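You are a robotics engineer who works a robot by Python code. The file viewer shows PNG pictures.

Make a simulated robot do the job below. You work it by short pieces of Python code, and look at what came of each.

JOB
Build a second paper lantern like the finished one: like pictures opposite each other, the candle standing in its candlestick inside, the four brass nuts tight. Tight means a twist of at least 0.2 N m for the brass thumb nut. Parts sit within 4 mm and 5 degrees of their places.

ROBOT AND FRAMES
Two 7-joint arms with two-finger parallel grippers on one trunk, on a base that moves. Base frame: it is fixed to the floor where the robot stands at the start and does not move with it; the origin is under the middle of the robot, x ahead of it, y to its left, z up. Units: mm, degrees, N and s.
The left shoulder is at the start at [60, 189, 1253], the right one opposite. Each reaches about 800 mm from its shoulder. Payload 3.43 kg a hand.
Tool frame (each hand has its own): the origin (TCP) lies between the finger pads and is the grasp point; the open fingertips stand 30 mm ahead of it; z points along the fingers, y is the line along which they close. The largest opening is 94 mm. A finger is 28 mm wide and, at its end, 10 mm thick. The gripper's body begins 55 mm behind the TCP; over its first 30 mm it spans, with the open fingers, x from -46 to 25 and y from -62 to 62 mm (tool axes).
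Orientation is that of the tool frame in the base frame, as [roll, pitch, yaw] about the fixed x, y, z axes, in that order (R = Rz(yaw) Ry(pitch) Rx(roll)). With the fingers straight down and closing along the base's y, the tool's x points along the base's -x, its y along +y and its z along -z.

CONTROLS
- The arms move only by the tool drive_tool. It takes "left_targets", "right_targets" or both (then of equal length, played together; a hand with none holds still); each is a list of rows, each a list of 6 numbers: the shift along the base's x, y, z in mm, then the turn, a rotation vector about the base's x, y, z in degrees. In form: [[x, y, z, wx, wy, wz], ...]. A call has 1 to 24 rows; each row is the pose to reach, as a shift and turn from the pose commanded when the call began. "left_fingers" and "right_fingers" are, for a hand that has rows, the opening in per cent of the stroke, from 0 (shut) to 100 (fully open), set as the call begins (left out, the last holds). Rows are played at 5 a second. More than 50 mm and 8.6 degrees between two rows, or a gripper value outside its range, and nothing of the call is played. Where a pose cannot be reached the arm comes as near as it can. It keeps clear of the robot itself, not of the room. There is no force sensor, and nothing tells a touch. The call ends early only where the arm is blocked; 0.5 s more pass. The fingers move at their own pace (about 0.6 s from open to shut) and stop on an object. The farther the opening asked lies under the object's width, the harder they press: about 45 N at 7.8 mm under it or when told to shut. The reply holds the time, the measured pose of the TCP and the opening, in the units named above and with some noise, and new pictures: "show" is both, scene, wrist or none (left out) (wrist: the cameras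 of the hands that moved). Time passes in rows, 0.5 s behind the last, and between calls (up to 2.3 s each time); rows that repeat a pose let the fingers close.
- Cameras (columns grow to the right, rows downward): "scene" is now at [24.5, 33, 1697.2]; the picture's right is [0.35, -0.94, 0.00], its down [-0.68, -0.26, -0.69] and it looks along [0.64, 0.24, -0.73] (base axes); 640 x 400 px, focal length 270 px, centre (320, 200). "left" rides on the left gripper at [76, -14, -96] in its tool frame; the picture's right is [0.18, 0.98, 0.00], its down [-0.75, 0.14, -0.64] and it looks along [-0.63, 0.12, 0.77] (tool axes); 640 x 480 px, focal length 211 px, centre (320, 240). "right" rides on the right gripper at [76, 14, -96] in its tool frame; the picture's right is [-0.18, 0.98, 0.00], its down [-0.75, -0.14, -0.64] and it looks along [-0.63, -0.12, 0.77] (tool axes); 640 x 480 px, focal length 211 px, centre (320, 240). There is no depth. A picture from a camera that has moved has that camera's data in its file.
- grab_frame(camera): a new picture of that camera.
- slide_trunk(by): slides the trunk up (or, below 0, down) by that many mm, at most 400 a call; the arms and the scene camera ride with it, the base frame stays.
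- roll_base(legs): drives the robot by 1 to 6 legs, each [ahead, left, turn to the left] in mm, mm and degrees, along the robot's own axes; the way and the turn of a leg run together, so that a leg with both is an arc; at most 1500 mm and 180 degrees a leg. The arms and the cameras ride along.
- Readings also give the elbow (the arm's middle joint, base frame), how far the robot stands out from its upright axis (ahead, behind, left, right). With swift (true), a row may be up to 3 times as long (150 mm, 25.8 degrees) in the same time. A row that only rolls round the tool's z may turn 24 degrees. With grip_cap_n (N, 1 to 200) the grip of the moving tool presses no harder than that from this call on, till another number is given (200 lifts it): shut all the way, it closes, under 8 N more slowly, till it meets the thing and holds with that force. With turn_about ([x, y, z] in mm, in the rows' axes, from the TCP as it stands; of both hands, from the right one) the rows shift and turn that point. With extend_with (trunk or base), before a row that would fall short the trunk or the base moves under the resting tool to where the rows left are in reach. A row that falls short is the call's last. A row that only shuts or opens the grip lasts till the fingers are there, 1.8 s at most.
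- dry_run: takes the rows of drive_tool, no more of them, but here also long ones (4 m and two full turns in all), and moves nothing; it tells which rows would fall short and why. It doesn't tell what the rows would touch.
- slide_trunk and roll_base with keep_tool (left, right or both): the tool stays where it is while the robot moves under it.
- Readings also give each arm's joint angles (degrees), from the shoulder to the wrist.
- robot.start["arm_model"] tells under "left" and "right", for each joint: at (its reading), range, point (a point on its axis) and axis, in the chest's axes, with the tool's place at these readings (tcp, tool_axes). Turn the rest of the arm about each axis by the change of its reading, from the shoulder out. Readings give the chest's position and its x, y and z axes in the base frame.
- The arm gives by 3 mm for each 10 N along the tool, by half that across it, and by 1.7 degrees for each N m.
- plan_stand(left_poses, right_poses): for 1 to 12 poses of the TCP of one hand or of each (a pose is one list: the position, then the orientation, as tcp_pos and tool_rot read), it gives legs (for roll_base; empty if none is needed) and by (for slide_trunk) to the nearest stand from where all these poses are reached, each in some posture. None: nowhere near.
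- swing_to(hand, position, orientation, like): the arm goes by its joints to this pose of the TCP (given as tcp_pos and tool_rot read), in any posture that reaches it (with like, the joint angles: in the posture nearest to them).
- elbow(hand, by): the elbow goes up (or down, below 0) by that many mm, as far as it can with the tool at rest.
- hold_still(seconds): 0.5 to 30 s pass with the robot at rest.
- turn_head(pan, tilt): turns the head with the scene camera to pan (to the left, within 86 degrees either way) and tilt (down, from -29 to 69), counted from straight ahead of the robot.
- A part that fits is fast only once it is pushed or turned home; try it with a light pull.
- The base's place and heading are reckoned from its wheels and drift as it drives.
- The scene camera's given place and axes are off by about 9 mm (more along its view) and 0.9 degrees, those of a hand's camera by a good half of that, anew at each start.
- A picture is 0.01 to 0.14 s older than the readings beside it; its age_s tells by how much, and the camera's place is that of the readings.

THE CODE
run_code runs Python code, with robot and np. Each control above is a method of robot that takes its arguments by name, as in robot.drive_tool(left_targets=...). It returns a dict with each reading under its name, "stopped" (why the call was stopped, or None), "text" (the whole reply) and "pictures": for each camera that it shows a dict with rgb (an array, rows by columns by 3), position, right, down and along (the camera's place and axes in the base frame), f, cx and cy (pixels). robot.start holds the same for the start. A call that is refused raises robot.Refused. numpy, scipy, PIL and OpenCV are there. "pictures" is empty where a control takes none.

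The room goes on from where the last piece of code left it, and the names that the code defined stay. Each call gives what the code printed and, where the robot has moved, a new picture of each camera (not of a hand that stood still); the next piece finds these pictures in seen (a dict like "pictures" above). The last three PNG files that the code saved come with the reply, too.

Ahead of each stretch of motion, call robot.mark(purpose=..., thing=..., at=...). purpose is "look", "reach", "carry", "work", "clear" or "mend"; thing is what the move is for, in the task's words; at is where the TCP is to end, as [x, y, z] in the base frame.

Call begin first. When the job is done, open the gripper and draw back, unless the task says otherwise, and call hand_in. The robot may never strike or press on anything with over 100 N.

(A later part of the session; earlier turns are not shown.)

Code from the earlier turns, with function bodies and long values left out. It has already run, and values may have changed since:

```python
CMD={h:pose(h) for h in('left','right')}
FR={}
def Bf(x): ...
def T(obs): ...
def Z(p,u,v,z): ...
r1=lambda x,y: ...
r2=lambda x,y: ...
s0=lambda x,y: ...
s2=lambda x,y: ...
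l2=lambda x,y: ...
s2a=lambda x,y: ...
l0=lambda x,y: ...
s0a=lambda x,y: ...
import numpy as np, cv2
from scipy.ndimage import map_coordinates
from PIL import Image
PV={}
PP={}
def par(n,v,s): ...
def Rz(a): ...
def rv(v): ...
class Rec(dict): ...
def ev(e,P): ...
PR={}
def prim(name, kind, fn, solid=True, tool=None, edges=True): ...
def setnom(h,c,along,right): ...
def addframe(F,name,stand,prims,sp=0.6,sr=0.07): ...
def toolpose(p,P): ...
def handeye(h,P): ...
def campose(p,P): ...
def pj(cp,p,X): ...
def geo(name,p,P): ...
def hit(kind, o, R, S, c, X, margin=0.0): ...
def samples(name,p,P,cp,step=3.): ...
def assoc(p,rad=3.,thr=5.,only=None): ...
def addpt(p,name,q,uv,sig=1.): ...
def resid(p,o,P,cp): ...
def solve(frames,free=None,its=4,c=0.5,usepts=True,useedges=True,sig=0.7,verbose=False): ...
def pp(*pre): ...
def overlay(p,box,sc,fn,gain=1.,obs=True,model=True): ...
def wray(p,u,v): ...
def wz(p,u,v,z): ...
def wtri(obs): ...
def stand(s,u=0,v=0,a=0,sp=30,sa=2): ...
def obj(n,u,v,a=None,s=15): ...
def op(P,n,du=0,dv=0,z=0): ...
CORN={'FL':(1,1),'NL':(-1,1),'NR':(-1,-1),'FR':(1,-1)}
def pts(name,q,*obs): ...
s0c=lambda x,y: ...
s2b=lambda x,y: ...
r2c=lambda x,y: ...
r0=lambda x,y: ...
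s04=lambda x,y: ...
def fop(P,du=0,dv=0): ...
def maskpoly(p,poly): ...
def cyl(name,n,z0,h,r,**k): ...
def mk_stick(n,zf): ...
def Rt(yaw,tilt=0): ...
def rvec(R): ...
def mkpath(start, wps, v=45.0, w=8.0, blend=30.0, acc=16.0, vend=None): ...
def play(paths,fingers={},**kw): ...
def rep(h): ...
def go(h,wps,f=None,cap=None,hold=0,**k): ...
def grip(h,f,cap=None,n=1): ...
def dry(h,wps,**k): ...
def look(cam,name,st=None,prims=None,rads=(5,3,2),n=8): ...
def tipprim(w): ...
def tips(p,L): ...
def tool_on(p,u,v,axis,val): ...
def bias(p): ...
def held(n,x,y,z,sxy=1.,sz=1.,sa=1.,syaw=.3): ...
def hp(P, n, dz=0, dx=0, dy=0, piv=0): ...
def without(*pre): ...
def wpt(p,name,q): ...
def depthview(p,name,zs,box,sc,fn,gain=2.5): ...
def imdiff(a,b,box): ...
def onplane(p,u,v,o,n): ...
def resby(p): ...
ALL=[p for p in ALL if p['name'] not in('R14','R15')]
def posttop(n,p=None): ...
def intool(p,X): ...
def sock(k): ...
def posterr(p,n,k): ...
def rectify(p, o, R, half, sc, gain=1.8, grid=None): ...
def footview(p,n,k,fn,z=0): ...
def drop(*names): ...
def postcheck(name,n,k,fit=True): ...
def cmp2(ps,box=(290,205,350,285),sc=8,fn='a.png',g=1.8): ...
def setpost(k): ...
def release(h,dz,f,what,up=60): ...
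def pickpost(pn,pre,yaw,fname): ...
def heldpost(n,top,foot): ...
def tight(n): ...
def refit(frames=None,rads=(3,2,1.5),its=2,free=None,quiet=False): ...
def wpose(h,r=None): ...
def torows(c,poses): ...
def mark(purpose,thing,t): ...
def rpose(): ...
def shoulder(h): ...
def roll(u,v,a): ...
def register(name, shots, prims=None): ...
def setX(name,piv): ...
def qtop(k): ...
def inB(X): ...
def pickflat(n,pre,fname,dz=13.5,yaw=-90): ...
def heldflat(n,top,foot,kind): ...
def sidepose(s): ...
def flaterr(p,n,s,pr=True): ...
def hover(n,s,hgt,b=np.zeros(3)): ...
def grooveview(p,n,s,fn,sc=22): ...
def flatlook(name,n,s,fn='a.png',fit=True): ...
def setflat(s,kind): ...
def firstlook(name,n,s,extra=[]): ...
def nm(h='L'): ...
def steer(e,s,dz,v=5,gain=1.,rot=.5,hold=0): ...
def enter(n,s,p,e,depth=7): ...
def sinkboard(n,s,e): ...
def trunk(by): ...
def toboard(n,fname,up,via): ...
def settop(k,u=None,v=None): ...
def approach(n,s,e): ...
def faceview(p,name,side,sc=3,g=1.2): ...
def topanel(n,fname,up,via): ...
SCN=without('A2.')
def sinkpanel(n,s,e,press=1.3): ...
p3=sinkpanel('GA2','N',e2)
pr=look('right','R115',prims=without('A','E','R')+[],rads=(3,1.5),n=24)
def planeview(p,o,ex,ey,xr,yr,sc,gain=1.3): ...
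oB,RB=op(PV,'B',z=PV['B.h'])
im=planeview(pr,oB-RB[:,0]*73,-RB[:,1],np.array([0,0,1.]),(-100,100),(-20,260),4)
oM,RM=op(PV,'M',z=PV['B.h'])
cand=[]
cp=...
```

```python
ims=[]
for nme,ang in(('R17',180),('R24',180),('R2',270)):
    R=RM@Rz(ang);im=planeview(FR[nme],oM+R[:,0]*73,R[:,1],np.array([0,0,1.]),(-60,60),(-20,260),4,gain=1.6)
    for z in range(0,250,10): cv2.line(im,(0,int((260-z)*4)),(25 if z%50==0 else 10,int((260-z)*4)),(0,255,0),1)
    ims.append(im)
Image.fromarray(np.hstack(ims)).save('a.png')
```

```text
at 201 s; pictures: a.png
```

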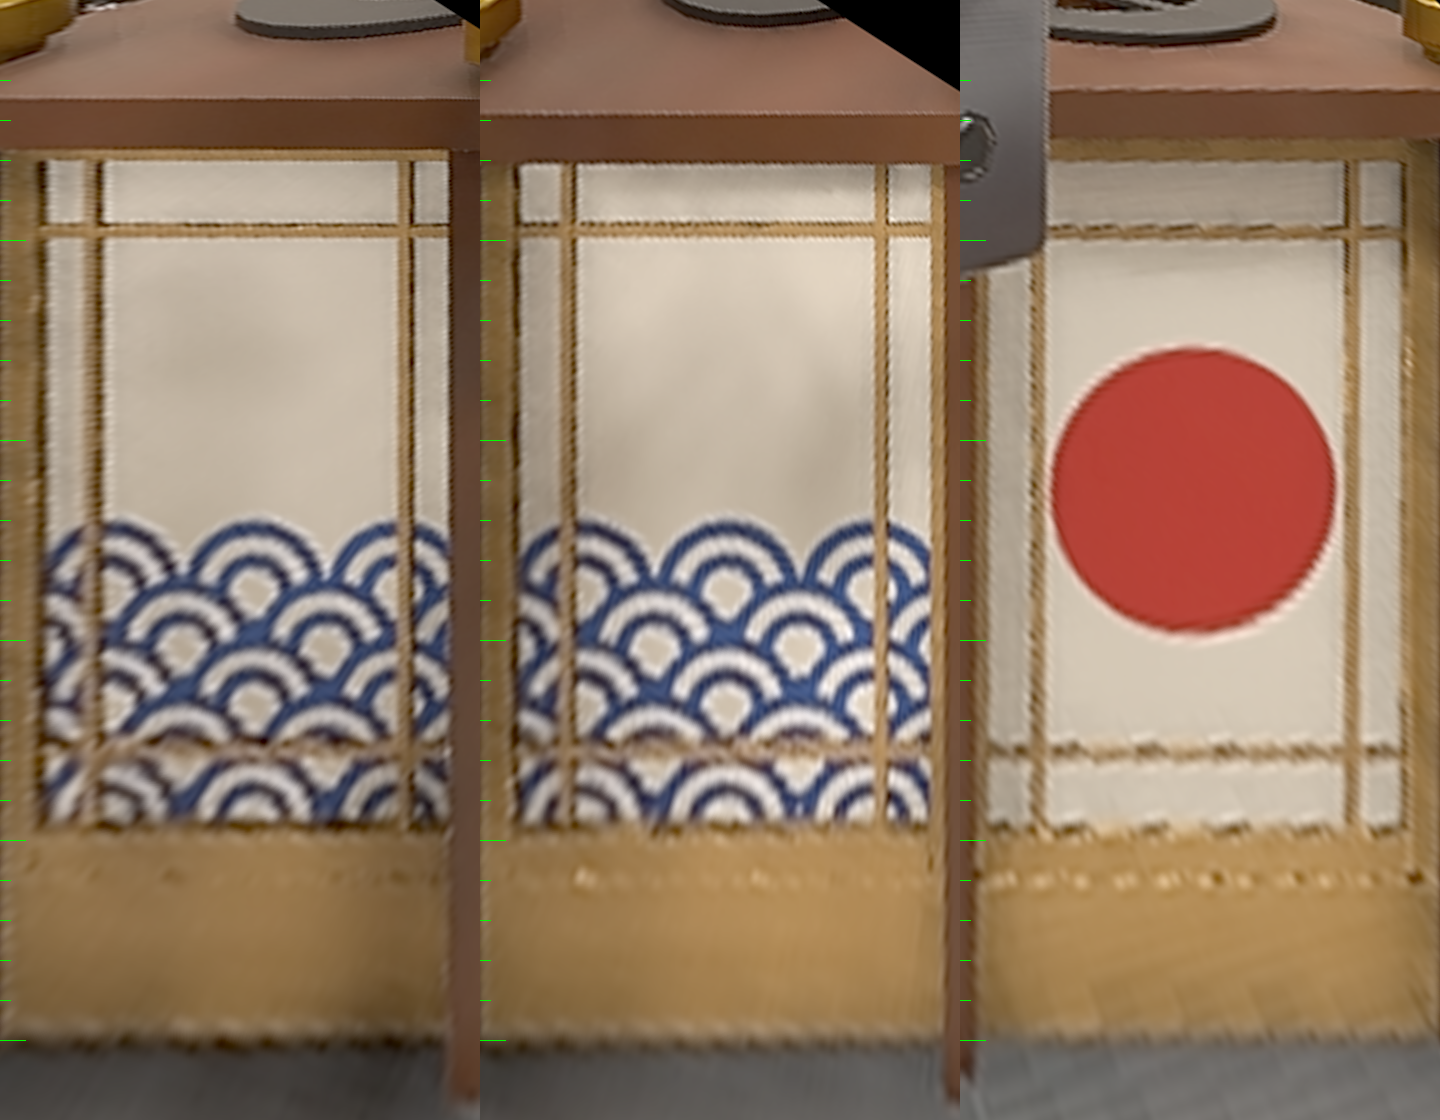

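```python
def prof(p,o,ex,xr,yr):
    im=planeview(p,o,ex,np.array([0,0,1.]),xr,yr,4,gain=1.).astype(float);return np.arange(yr[1],yr[0],-.25),im.mean(1)
import matplotlib
matplotlib.use('Agg');import matplotlib.pyplot as plt
fig,ax=plt.subplots(2,1,figsize=(13,10))
for nme in('L30r','R115'):
    z,c=prof(FR[nme],oB-RB[:,0]*73,-RB[:,1],(-50,45),(-20,80));ax[0].plot(z,c[:,0],label=nme+' r');ax[0].plot(z,c[:,2],'--',label=nme+' b')
ax[0].legend();ax[0].grid();ax[0].set_xticks(range(-20,81,5))
R=RM@Rz(180)
for nme in('R17','R24'):
    z,c=prof(FR[nme],oM+R[:,0]*73,R[:,1],(-45,45),(-20,80));ax[1].plot(z,c[:,0],label=nme+' r');ax[1].plot(z,c[:,2],'--',label=nme+' b')
ax[1].legend();ax[1].grid();ax[1].set_xticks(range(-20,81,5));plt.savefig('a.png',dpi=90)
cmp2([FR['L30r'],FR['R115']],(385,120,475,180),7,'b.png',1.3)
```

```text
Traceback (most recent call last):
  File "code93", line 3, in <module>
    import matplotlib
ModuleNotFoundError: No module named 'matplotlib'
at 201 s; pictures: none, as the robot has not moved
```

```python
ims=[]
for nme in('L30r','R115'):
    im=planeview(FR[nme],oB-RB[:,0]*73,-RB[:,1],np.array([0,0,1.]),(-50,45),(-20,80),8,gain=1.);im=np.repeat(im.mean(1,keepdims=True),250,1).astype(np.uint8);ims.append(im)
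R=RM@Rz(180)
for nme in('R17','R24'):
    im=planeview(FR[nme],oM+R[:,0]*73,R[:,1],np.array([0,0,1.]),(-45,45),(-20,80),8,gain=1.);im=np.repeat(im.mean(1,keepdims=True),250,1).astype(np.uint8);ims.append(im)
im=np.hstack(ims).copy()
for z in range(-20,80,5):
    for x in (0,250,500,750): cv2.line(im,(x,int((80-z)*8)),(x+(25 if z%10==0 else 10),int((80-z)*8)),(0,255,0),1)
    if z%10==0: cv2.putText(im,str(z),(28,int((80-z)*8)+4),0,.5,(0,255,0))
Image.fromarray(im).save('a.png')
cmp2([FR['L30r'],FR['R115']],(385,120,475,180),7,'b.png',1.3)
```

```text
at 201 s; pictures: a.png, b.png
```

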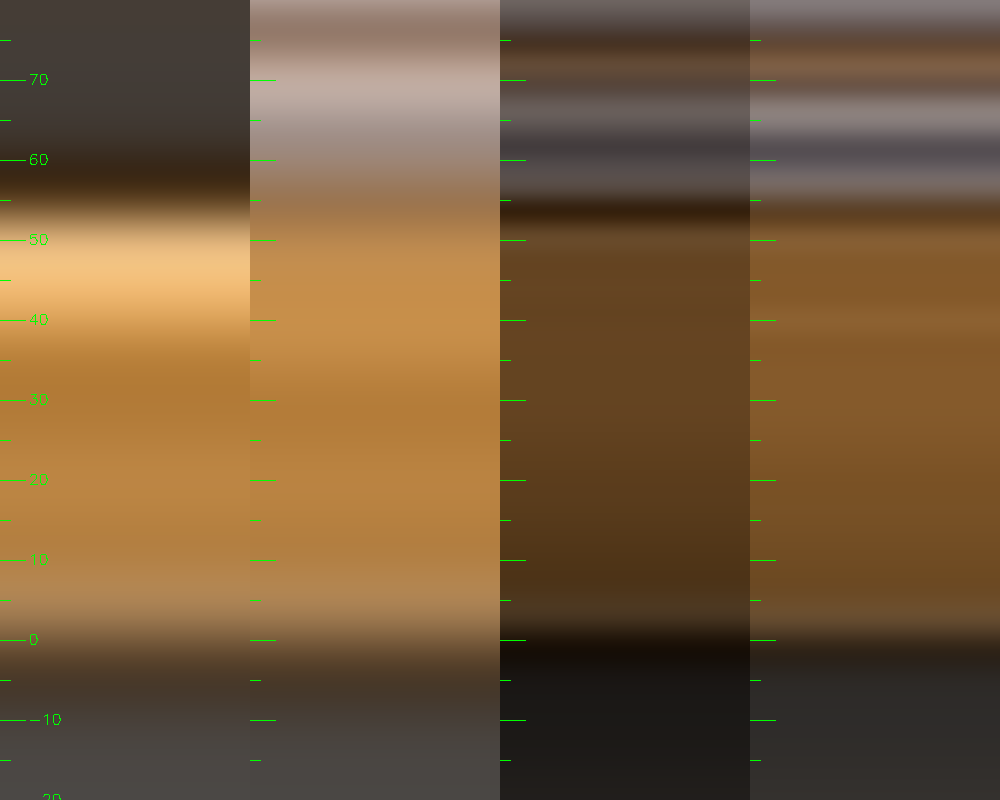

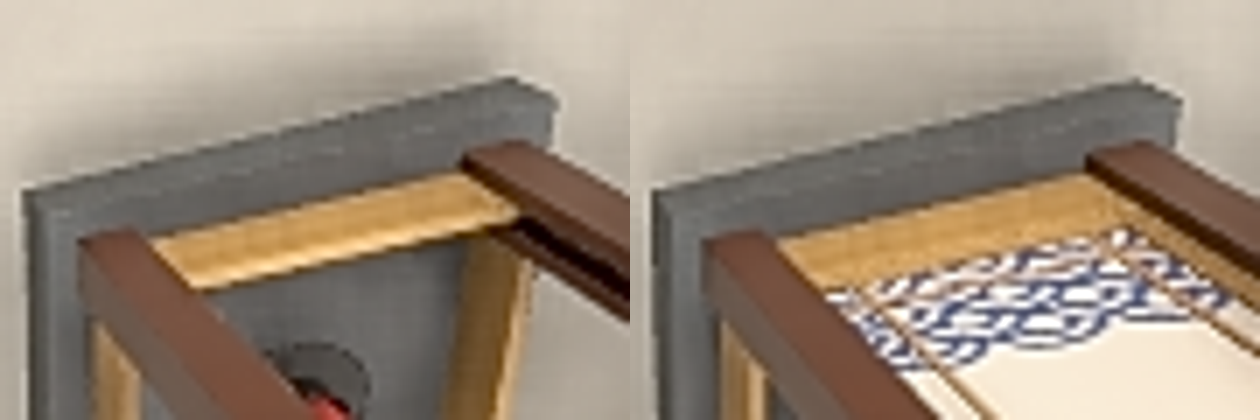

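```python
c,R=CMD['left'];mark('clear','paper panel',c+[0,0,4])
play({'left':[(c+[0,0,2],R),(c+[0,0,4],R)]},{'left':30})
def placed(s,kind='A',frames=None):
    n='Z'+kind+s
    if n+'.box' not in SCN: setflat(s,kind)
    PR[n+'.box']['wt']=1;par(n+'.z',1.5,3)
    p=look('left',nm(),rads=(3,2,1.5));drop(p['name']);pr=look('right',nm(),prims=without('A','E','R'),rads=(3,1.5));drop(pr['name'])
    refit([p,pr],free=lambda m:m.startswith((n+'.',p['name']+'.',pr['name']+'.')),rads=(3,2,1.5),quiet=True);pp(n);print('bias',*[x.round(2) for x in bias(p)]);return p,pr
p4,pr4=placed('N')
cmp2([p3,p4],(290,60,380,200),7,'a.png',1.5)
ims=[planeview(q,oB-RB[:,0]*73,-RB[:,1],np.array([0,0,1.]),(-75,75),(-20,260),4) for q in(FR['R115'],pr4)];Image.fromarray(np.hstack(ims)).save('b.png')
```

```text
t=202.3 left W [ 420.3 -490.1 1082.2] -cmd [ 2.   0.6 -2.6] [-0.14  0.01 -0.2 ] w 29.7 q [-57.5, 50.5, 27.4, 77.3, 0.2, 24.5, -8.0] chest z 1420.3
L115 {'L115': (1309, 0.25)} [np.float64(-0.28), np.float64(0.47), np.float64(0.96), np.float64(-0.02), np.float64(0.01), np.float64(0.01)]
L116 {'L116': (1065, 0.22)} [np.float64(0.83), np.float64(0.53), np.float64(0.1), np.float64(0.0), np.float64(0.02), np.float64(0.0)]
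ZAN.a=-0.25(0.26)  ZAN.c=-0.32(0.11)  ZAN.z=0.02(0.54)
bias [ 2.17  1.49 -1.3 ] [-0.08  0.03 -0.2 ]
at 202 s; pictures: scene, left, a.png, b.png
```

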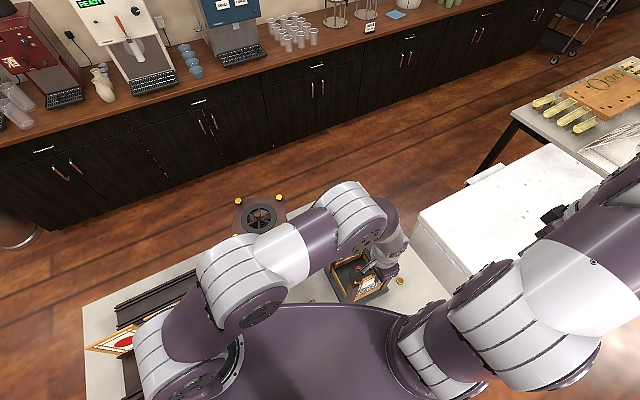

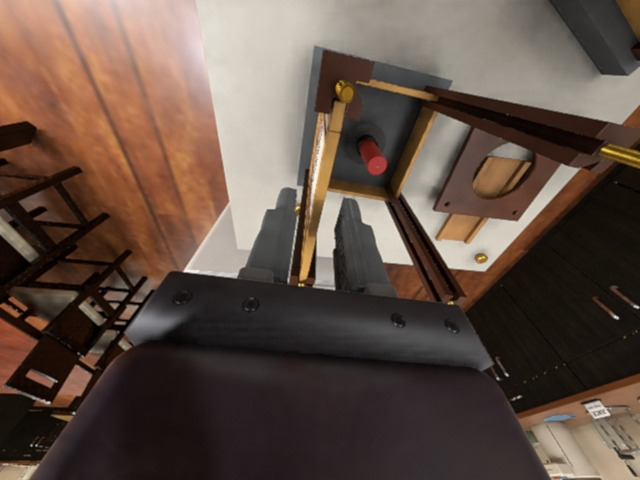

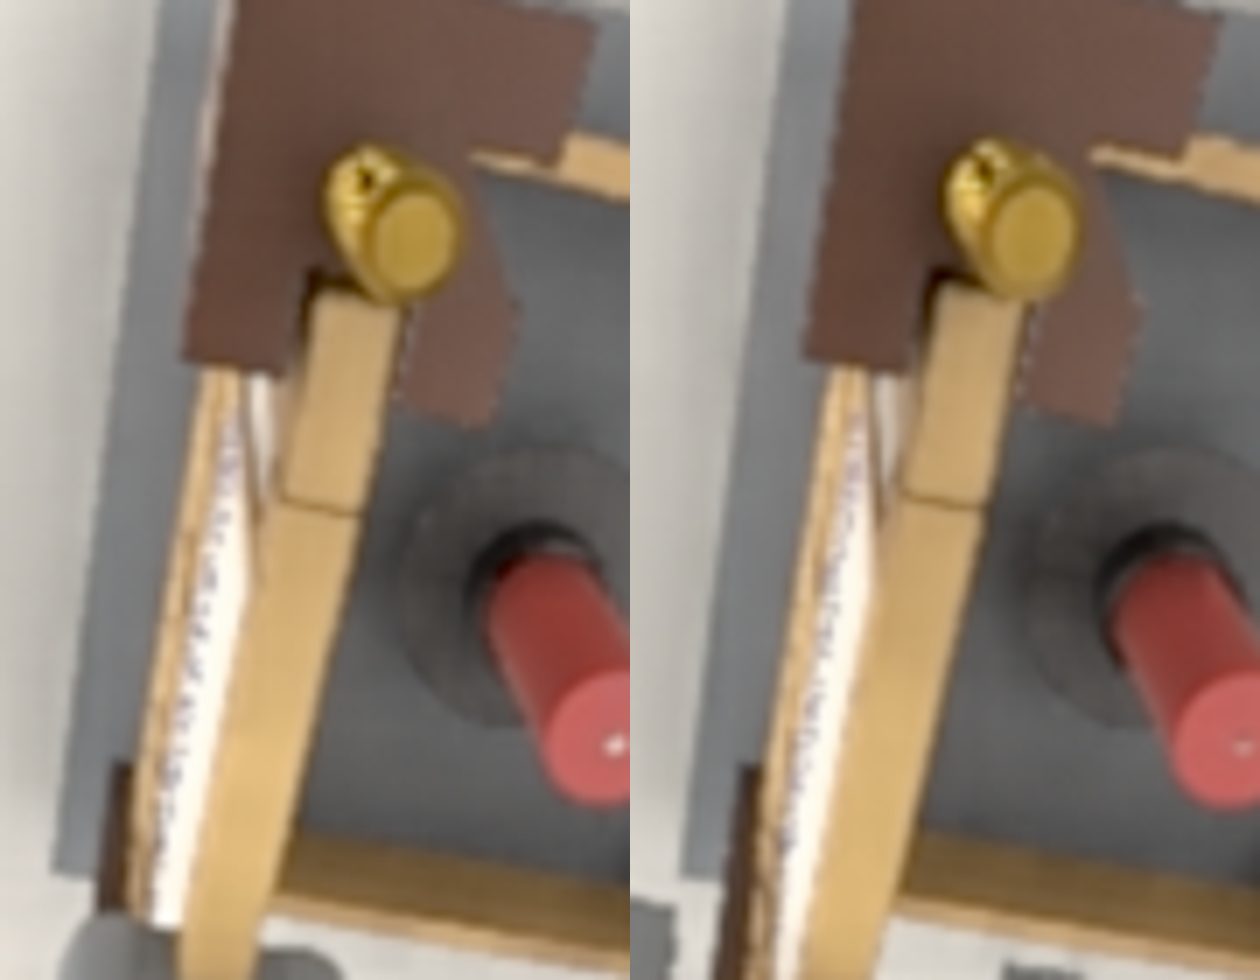

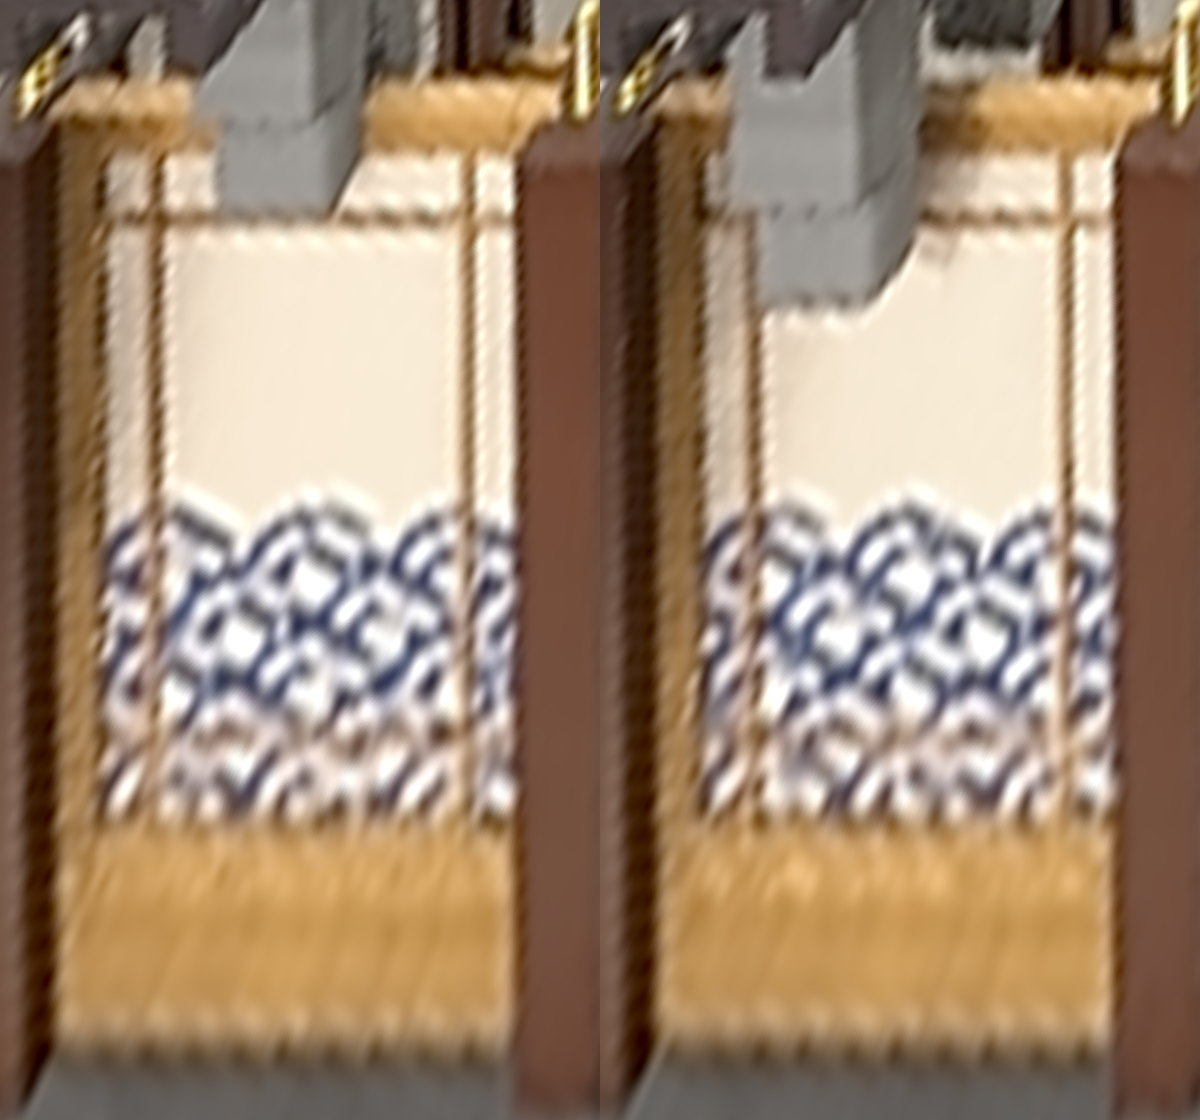

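```python
p5=look('left',nm(),rads=(2,1.5),n=24);drop(p5['name'])
a=overlay(p5,(280,245,335,300),12,None,2.0,model=False);b=overlay(p5,(280,245,335,300),12,None,2.0)
cp=campose(p5,PV)
for dz,col in((0,(255,0,0)),(3.7,(0,128,255))):
    X=np.array([wpt(p5,'ZAN.box',(sx,sy,1))+[0,0,dz] for sx in(-1,1) for sy in(-1,1)]);uv,_=pj(cp,p5,X);print(uv)
    for q in (uv-[280,245])*12-.5: cv2.circle(b,(int(q[0]),int(q[1])),4,col,-1)
Image.fromarray(np.hstack([a,b])).save('a.png')
_=overlay(p5,(280,60,380,300),4.5,'b.png',1.5)
```

```text
L117 {'L117': (1318, 0.25)} [np.float64(-0.23), np.float64(0.42), np.float64(0.98), np.float64(-0.02), np.float64(0.02), np.float64(0.02)]
[[346.34460804 103.3406176 ]
 [306.12511483 281.62601291]
 [333.75484659 100.51266351]
 [299.17665146 280.78260786]]
[[347.11375782 104.53431486]
 [305.88610685 285.1437204 ]
 [334.14597426 101.62891377]
 [298.82402245 284.30032726]]
at 202 s; pictures: a.png, b.png
```

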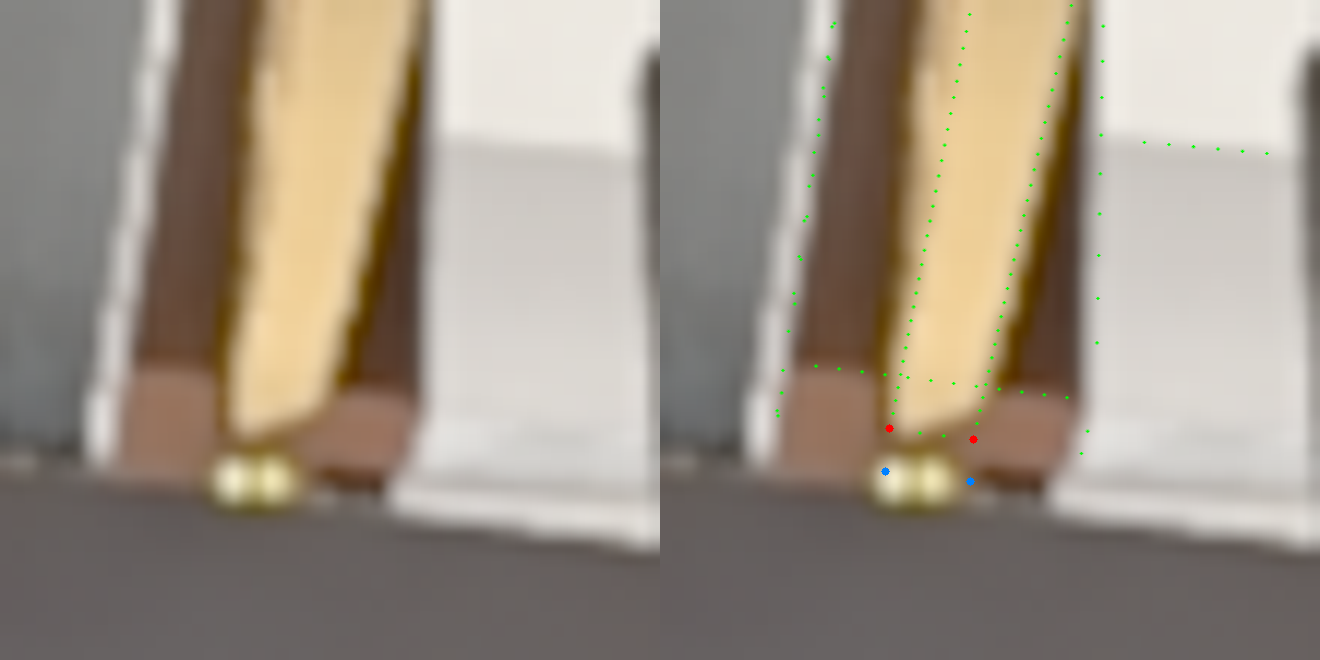

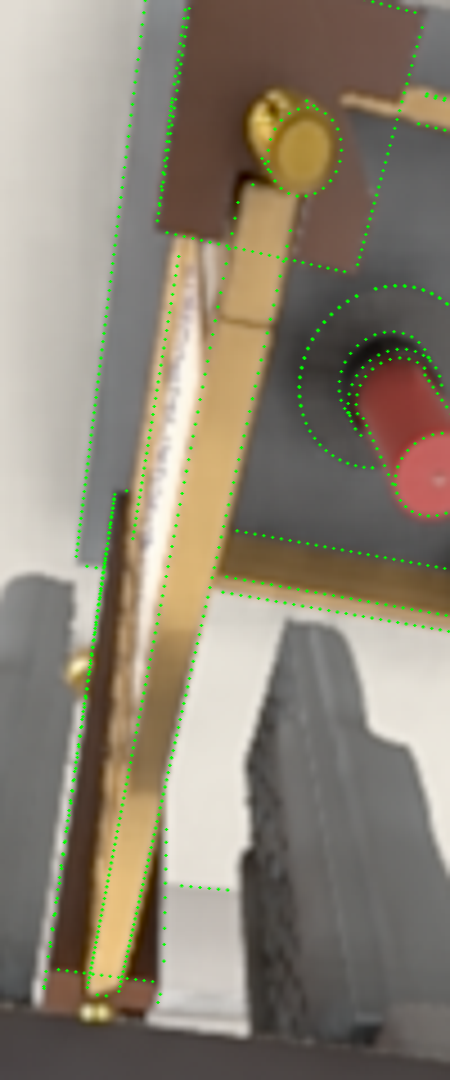

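```python
cmp2([FR['L29'],FR['L30'],p3],(305,65,360,215),7.5,'a.png',1.4)
def heldfit(p,n,others=[]):
    sv={k:PV[k] for k in PV if k.startswith(n+'.')};sp={k:PP[k] for k in sv}
    PV[n+'.y']=0;PP[n+'.y']=(0,.03);PP[n+'.z']=(PV[n+'.z'],5);PP[n+'.x']=(PV[n+'.x'],2)
    refit([p]+others,free=lambda m:m.startswith(n+'.'),rads=(2.5,2,1.5),quiet=True);pp(n);PV.update(sv);PP.update(sp)
for nme in('L30','L112','L113','L114'): heldfit(FR[nme],'GA2')
pp('GE','G')
```

```text
GA2.x=1.16(0.30)  GA2.y=-0.01(0.03)  GA2.z=210.26(0.93)  GA2.rx=0.05(0.04)  GA2.ry=0.42(0.17)  GA2.rz=0.04(0.12)
GA2.x=1.14(0.28)  GA2.y=-0.01(0.03)  GA2.z=210.12(0.93)  GA2.rx=0.08(0.04)  GA2.ry=0.46(0.15)  GA2.rz=0.02(0.12)
GA2.x=1.09(0.26)  GA2.y=-0.01(0.03)  GA2.z=210.16(0.94)  GA2.rx=0.08(0.04)  GA2.ry=0.46(0.16)  GA2.rz=0.05(0.12)
GA2.x=1.63(2.00)  GA2.y=-0.00(0.03)  GA2.z=209.33(0.97)  GA2.rx=-0.00(0.05)  GA2.ry=0.26(0.30)  GA2.rz=0.00(0.13)
G.x=13.34(0.12)  G.y=0.92(0.15)  G.z=30.06(0.27)  G4.x=2.64(0.20)  G4.y=-0.28(0.10)  G4.z=53.30(0.39)  G4.rx=0.02(0.09)  G4.ry=0.13(0.26)  G4.rz=-0.02(0.12)  G2.x=1.11(0.21)  G2.y=-0.22(0.10)  G2.z=54.29(1.01)  G2.rx=0.01(0.09)  G2.ry=0.41(1.12)  G2.rz=-0.05(0.12)  G3.x=1.12(0.17)  G3.y=-0.25(0.10)  G3.z=55.75(1.14)  G3.rx=0.02(0.09)  G3.ry=0.01(1.40)  G3.rz=-0.03(0.12)  G1.x=0.14(0.20)  G1.y=-0.23(0.10)  G1.z=54.63(0.95)  G1.rx=0.02(0.09)  G1.ry=0.00(0.96)  G1.rz=-0.06(0.12)  GA2.x=1.62(2.00)  GA2.y=-0.52(0.03)  GA2.z=204.50(0.97)  GA2.rx=0.01(0.05)  GA2.ry=0.41(0.30)  GA2.rz=-0.08(0.13)
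at 202 s; pictures: a.png
```

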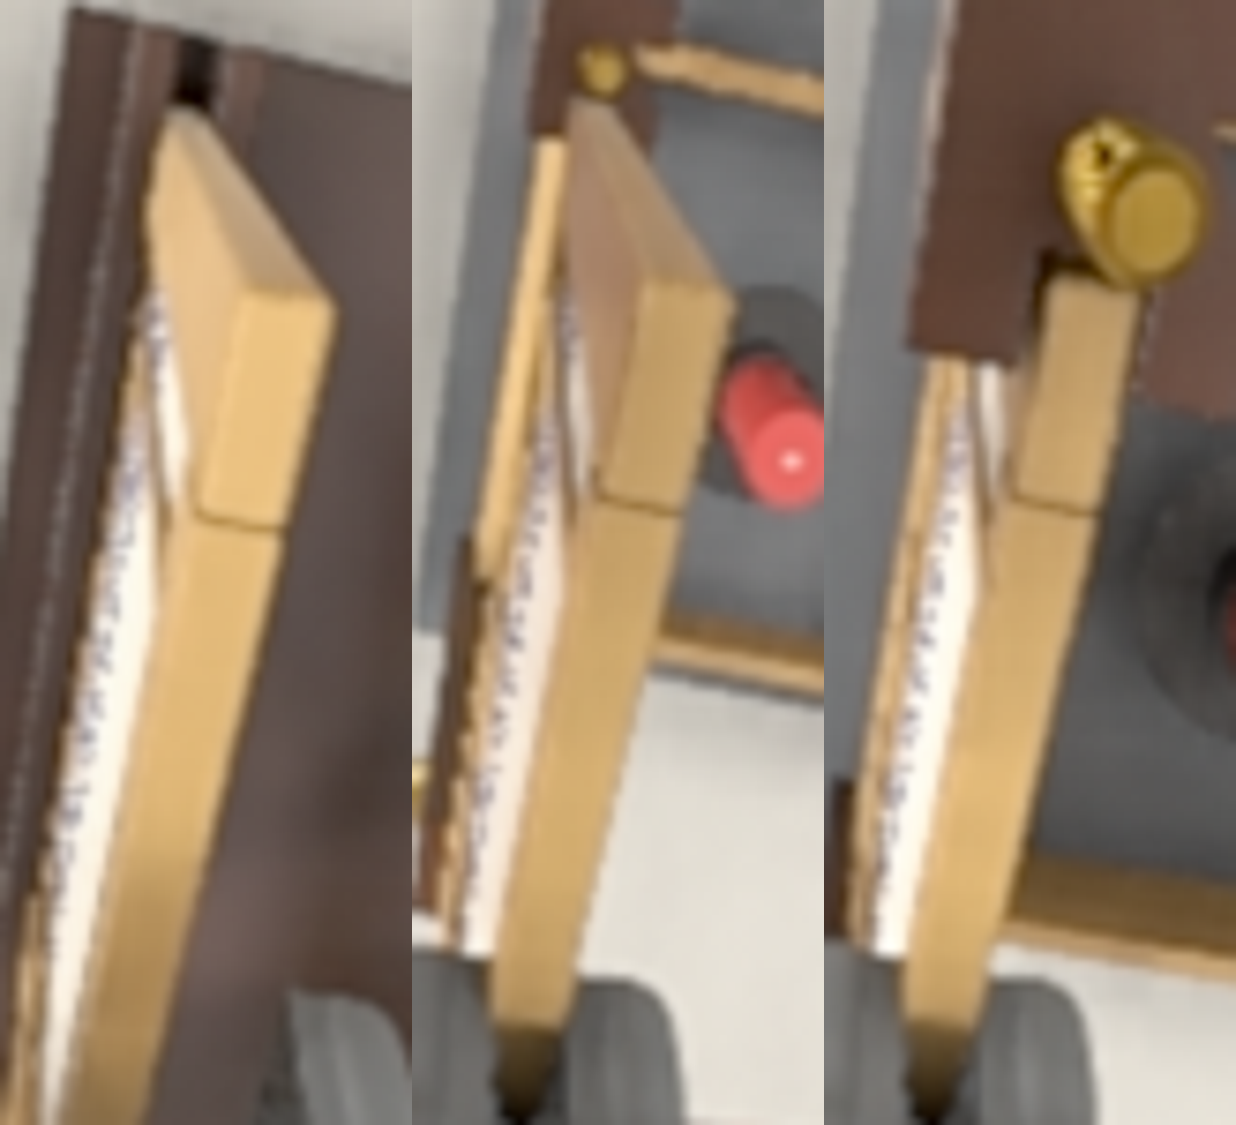

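```python
PR['ZAN.box']['wt']=.3
L31=topanel('A4','L31',1150,[((600,-170,1165),Rt(-92))])
_=overlay(L31,(120,0,640,330),2.4,'a.png',1.4)
```

```text
every row is in reach
t=208.0 left W [ 670.5  263.2 1062. ] -cmd [ 1.3 -0.1 -1.5] [ 0.1   0.1  -0.33] w 29.7 q [79.3, 46.7, 40.4, 68.4, -0.3, 24.4, -140.9] chest z 1415.8
L31 {'L31': (534, 0.2)} [np.float64(0.63), np.float64(0.12), np.float64(-0.47), np.float64(-0.11), np.float64(0.12), np.float64(0.03)]
(array([ 1.94219781,  0.56819061, -2.2683322 ]), array([ 0.05169802,  0.18209768, -0.26679182]))
A4.u=669.13(0.17)  A4.v=262.93(0.27)  A4.a=-1.29(0.09)  A4.t=0.20(0.14)
at 208 s; pictures: scene, left, a.png
```

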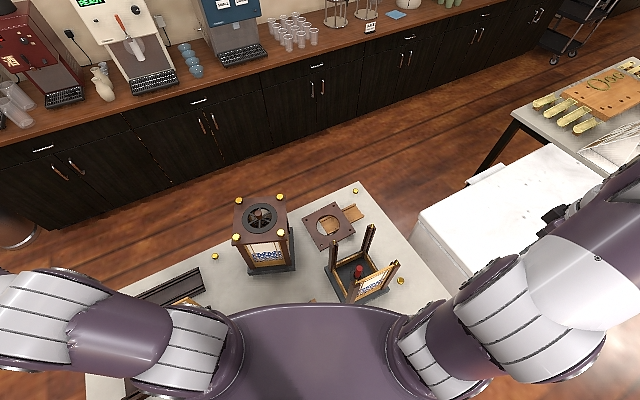

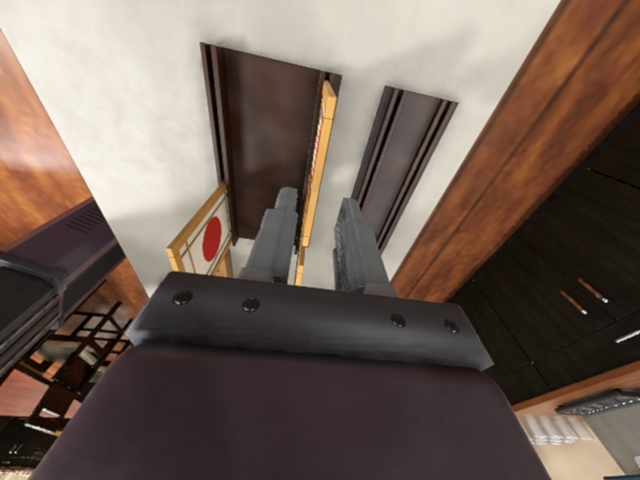

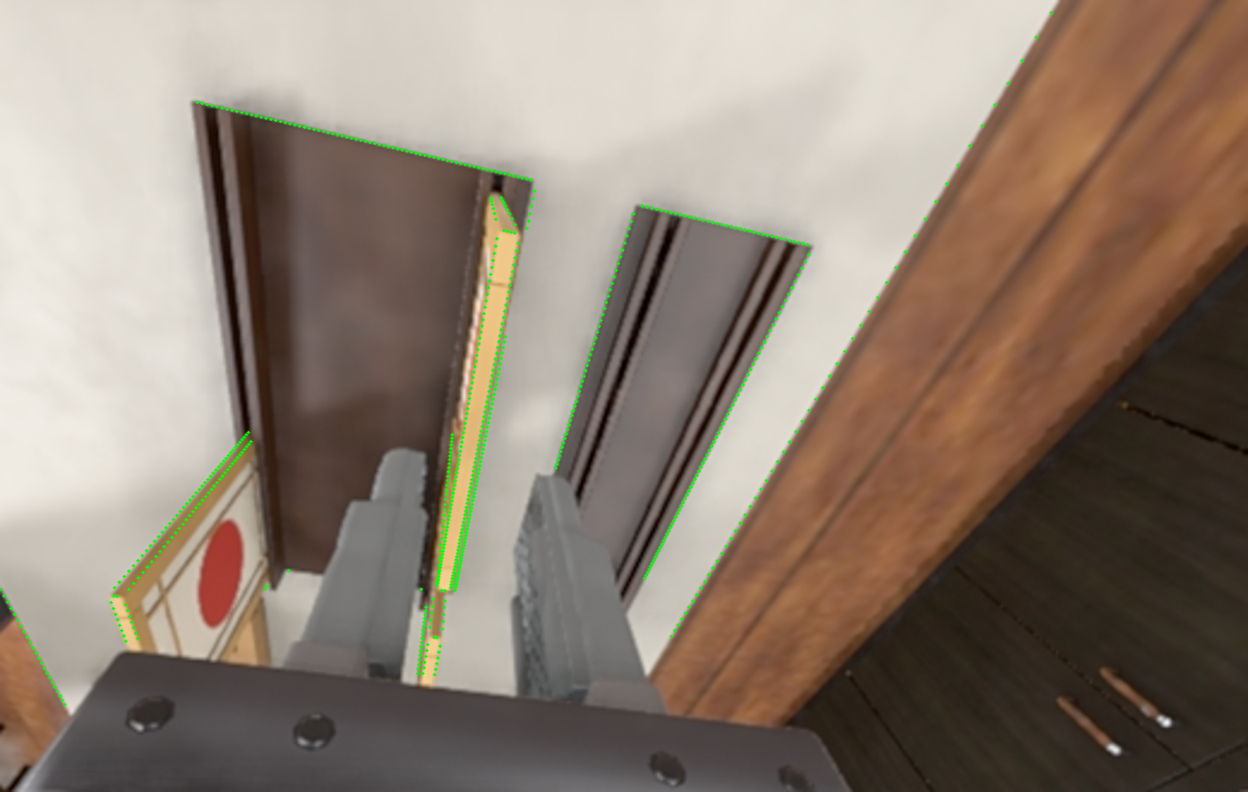

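```python
L32,top,foot=pickflat('A4',L31,'L32',dz=11)
_=overlay(L32,(240,40,420,300),4,'a.png',1.4)
```

```text
t=209.2 left W [ 669.9  261.2 1006. ] -cmd [ 2.3 -1.3 -2.4] [0.03 0.31 0.14] w 29.7 q [79.3, 56.9, 39.8, 61.9, -0.4, 21.5, -140.3] chest z 1415.8
L32 {'L32': (492, 0.25)} [np.float64(0.05), np.float64(-0.27), np.float64(-0.33), np.float64(-0.09), np.float64(0.11), np.float64(-0.0)]
top [ 0.83 -0.47  9.93] foot [  1.18  -0.29 200.09] ends [65.77 -0.21  9.81] [-64.11  -0.73  10.04]
at 209 s; pictures: scene, left, a.png
```

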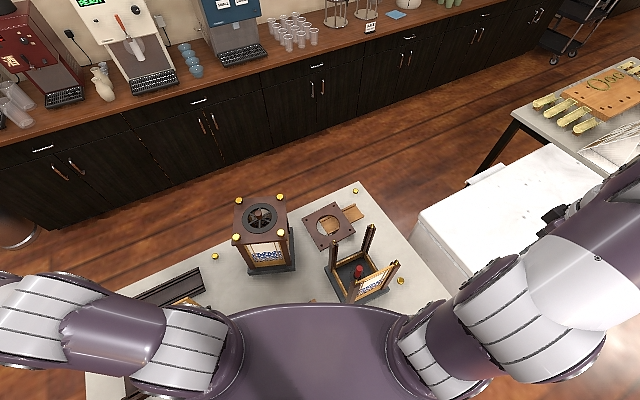

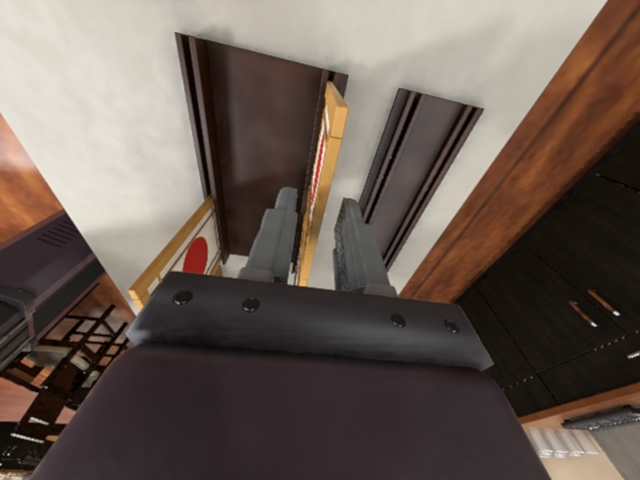

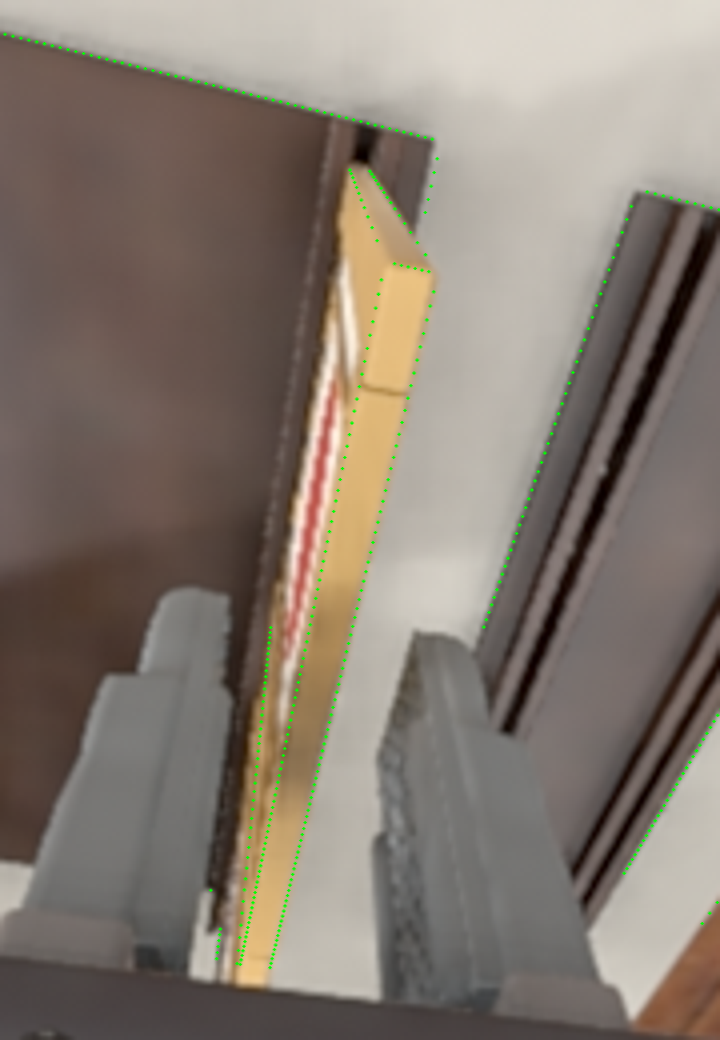

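```python
def jointpos(p,z):
    # x (tool) of the dark joint line on the panel's top edge, for the top at tool depth z
    t,R=toolpose(p,PV);xs=np.arange(45,60,.05);X=np.array([t+R@np.array([x,y,z]) for x in xs for y in(-1.5,-.5,.5,1.5)]);uv,_=pj(campose(p,PV),p,X);uv=uv-.5
    I=map_coordinates(p['img'].mean(2),[uv[:,1],uv[:,0]],order=3).reshape(len(xs),4).mean(1);I=I-np.polyval(np.polyfit(xs,I,1),xs);return round(float(xs[I.argmin()]),2)
def heldfit2(p,n):
    PV[n+'.y']=0;PP[n+'.y']=(0,.04);PP[n+'.z']=(PV[n+'.z'],4);PP[n+'.x']=(PV[n+'.x'],1.5)
    refit([p],free=lambda m:m.startswith(n+'.'),rads=(2.5,2,1.5),quiet=True);pp(n)
print('check on first panel',jointpos(FR['L29'],14.1),jointpos(FR['L30'],14.1),jointpos(FR['L30'],19))
HP=heldflat('GA4',top,foot,'A');SCN=without('A4.')
tp,Rp=hover('GA4','L',26,np.array([1.,1.3,-1.3]));print(tp)
c,Rc=CMD['left']
wp=[(c+[0,0,42],Rc,12),(c+[0,0,215],Rc),((650,80,1280),Rt(-80)),((610,-180,1308),Rt(-45)),(tp+[0,0,15],Rp),(tp,Rp,14)]
r=dry('left',wp,blend=40)
if r['text'].startswith('every'):
    grip('left',0,n=2)
    G32=look('left','G32',prims=SCN+HP,rads=(2,1.5));drop('G32');print(jointpos(L32,top[2]),jointpos(G32,top[2]))
    mark('carry','paper panel',tp+[0,0,-216])
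    go('left',wp,blend=40)
    L33,e=firstlook('L33','GA4','L');print(jointpos(L33,top[2]))
    cmp2([L32,G32,L33],(305,65,360,215),7.5,'c.png',1.4)
```

```text
check on first panel 53.45 54.4 53.4
[ 494.71946134 -424.84335782 1293.7254467 ]
every row is in reach
t=210.0 left W [ 669.4  261.1 1006.4] -cmd [ 1.8 -1.4 -2. ] [-0.07  0.01  0.04] w 4.8 q [79.5, 56.7, 39.9, 62.0, 0.4, 21.4, -141.3] chest z 1415.8
G32 {'G32': (427, 0.21)} [np.float64(-0.65), np.float64(-0.51), np.float64(0.26), np.float64(-0.1), np.float64(-0.0), np.float64(-0.01)]
53.05 53.6
t=217.6 left W [ 494.6 -424.7 1292.9] -cmd [-0.2  0.2 -0.8] [-0.09  0.11 -0.08] w 4.8 q [-45.6, 17.7, 19.4, 101.4, 0.2, 41.4, 70.4] chest z 1420.4
L33 {'L33': (1760, 0.27)} [np.float64(0.15), np.float64(0.55), np.float64(0.23), np.float64(0.09), np.float64(0.0), np.float64(0.13)]
L33r {'L33r': (1157, 0.18)} [np.float64(0.03), np.float64(0.29), np.float64(0.08), np.float64(0.01), np.float64(0.05), np.float64(-0.0)]
{'L33': (1725, 0.25), 'L33r': (1153, 0.18)}
GA4.x=1.13(0.23)  GA4.y=-0.53(0.11)  GA4.z=200.40(0.39)  GA4.rx=0.01(0.04)  GA4.ry=0.20(0.15)  GA4.rz=-0.15(0.12)
bias [-0.15  1.33 -1.19] [0.01 0.17 0.05]
{'FL': array([70.  , 70.63]), 'NL': array([-69.77,  70.08]), 'NR': array([-70.07, -69.95]), 'FR': array([ 70.51, -70.35])}
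ends off (along, across, height): near [ 2.25 -0.74 26.13] far [ 2.25 -0.74 25.48] lean along/across [-0.26  0.01] span 139.77
54.5
at 218 s; pictures: scene, left, a.png, b.png, c.png
```

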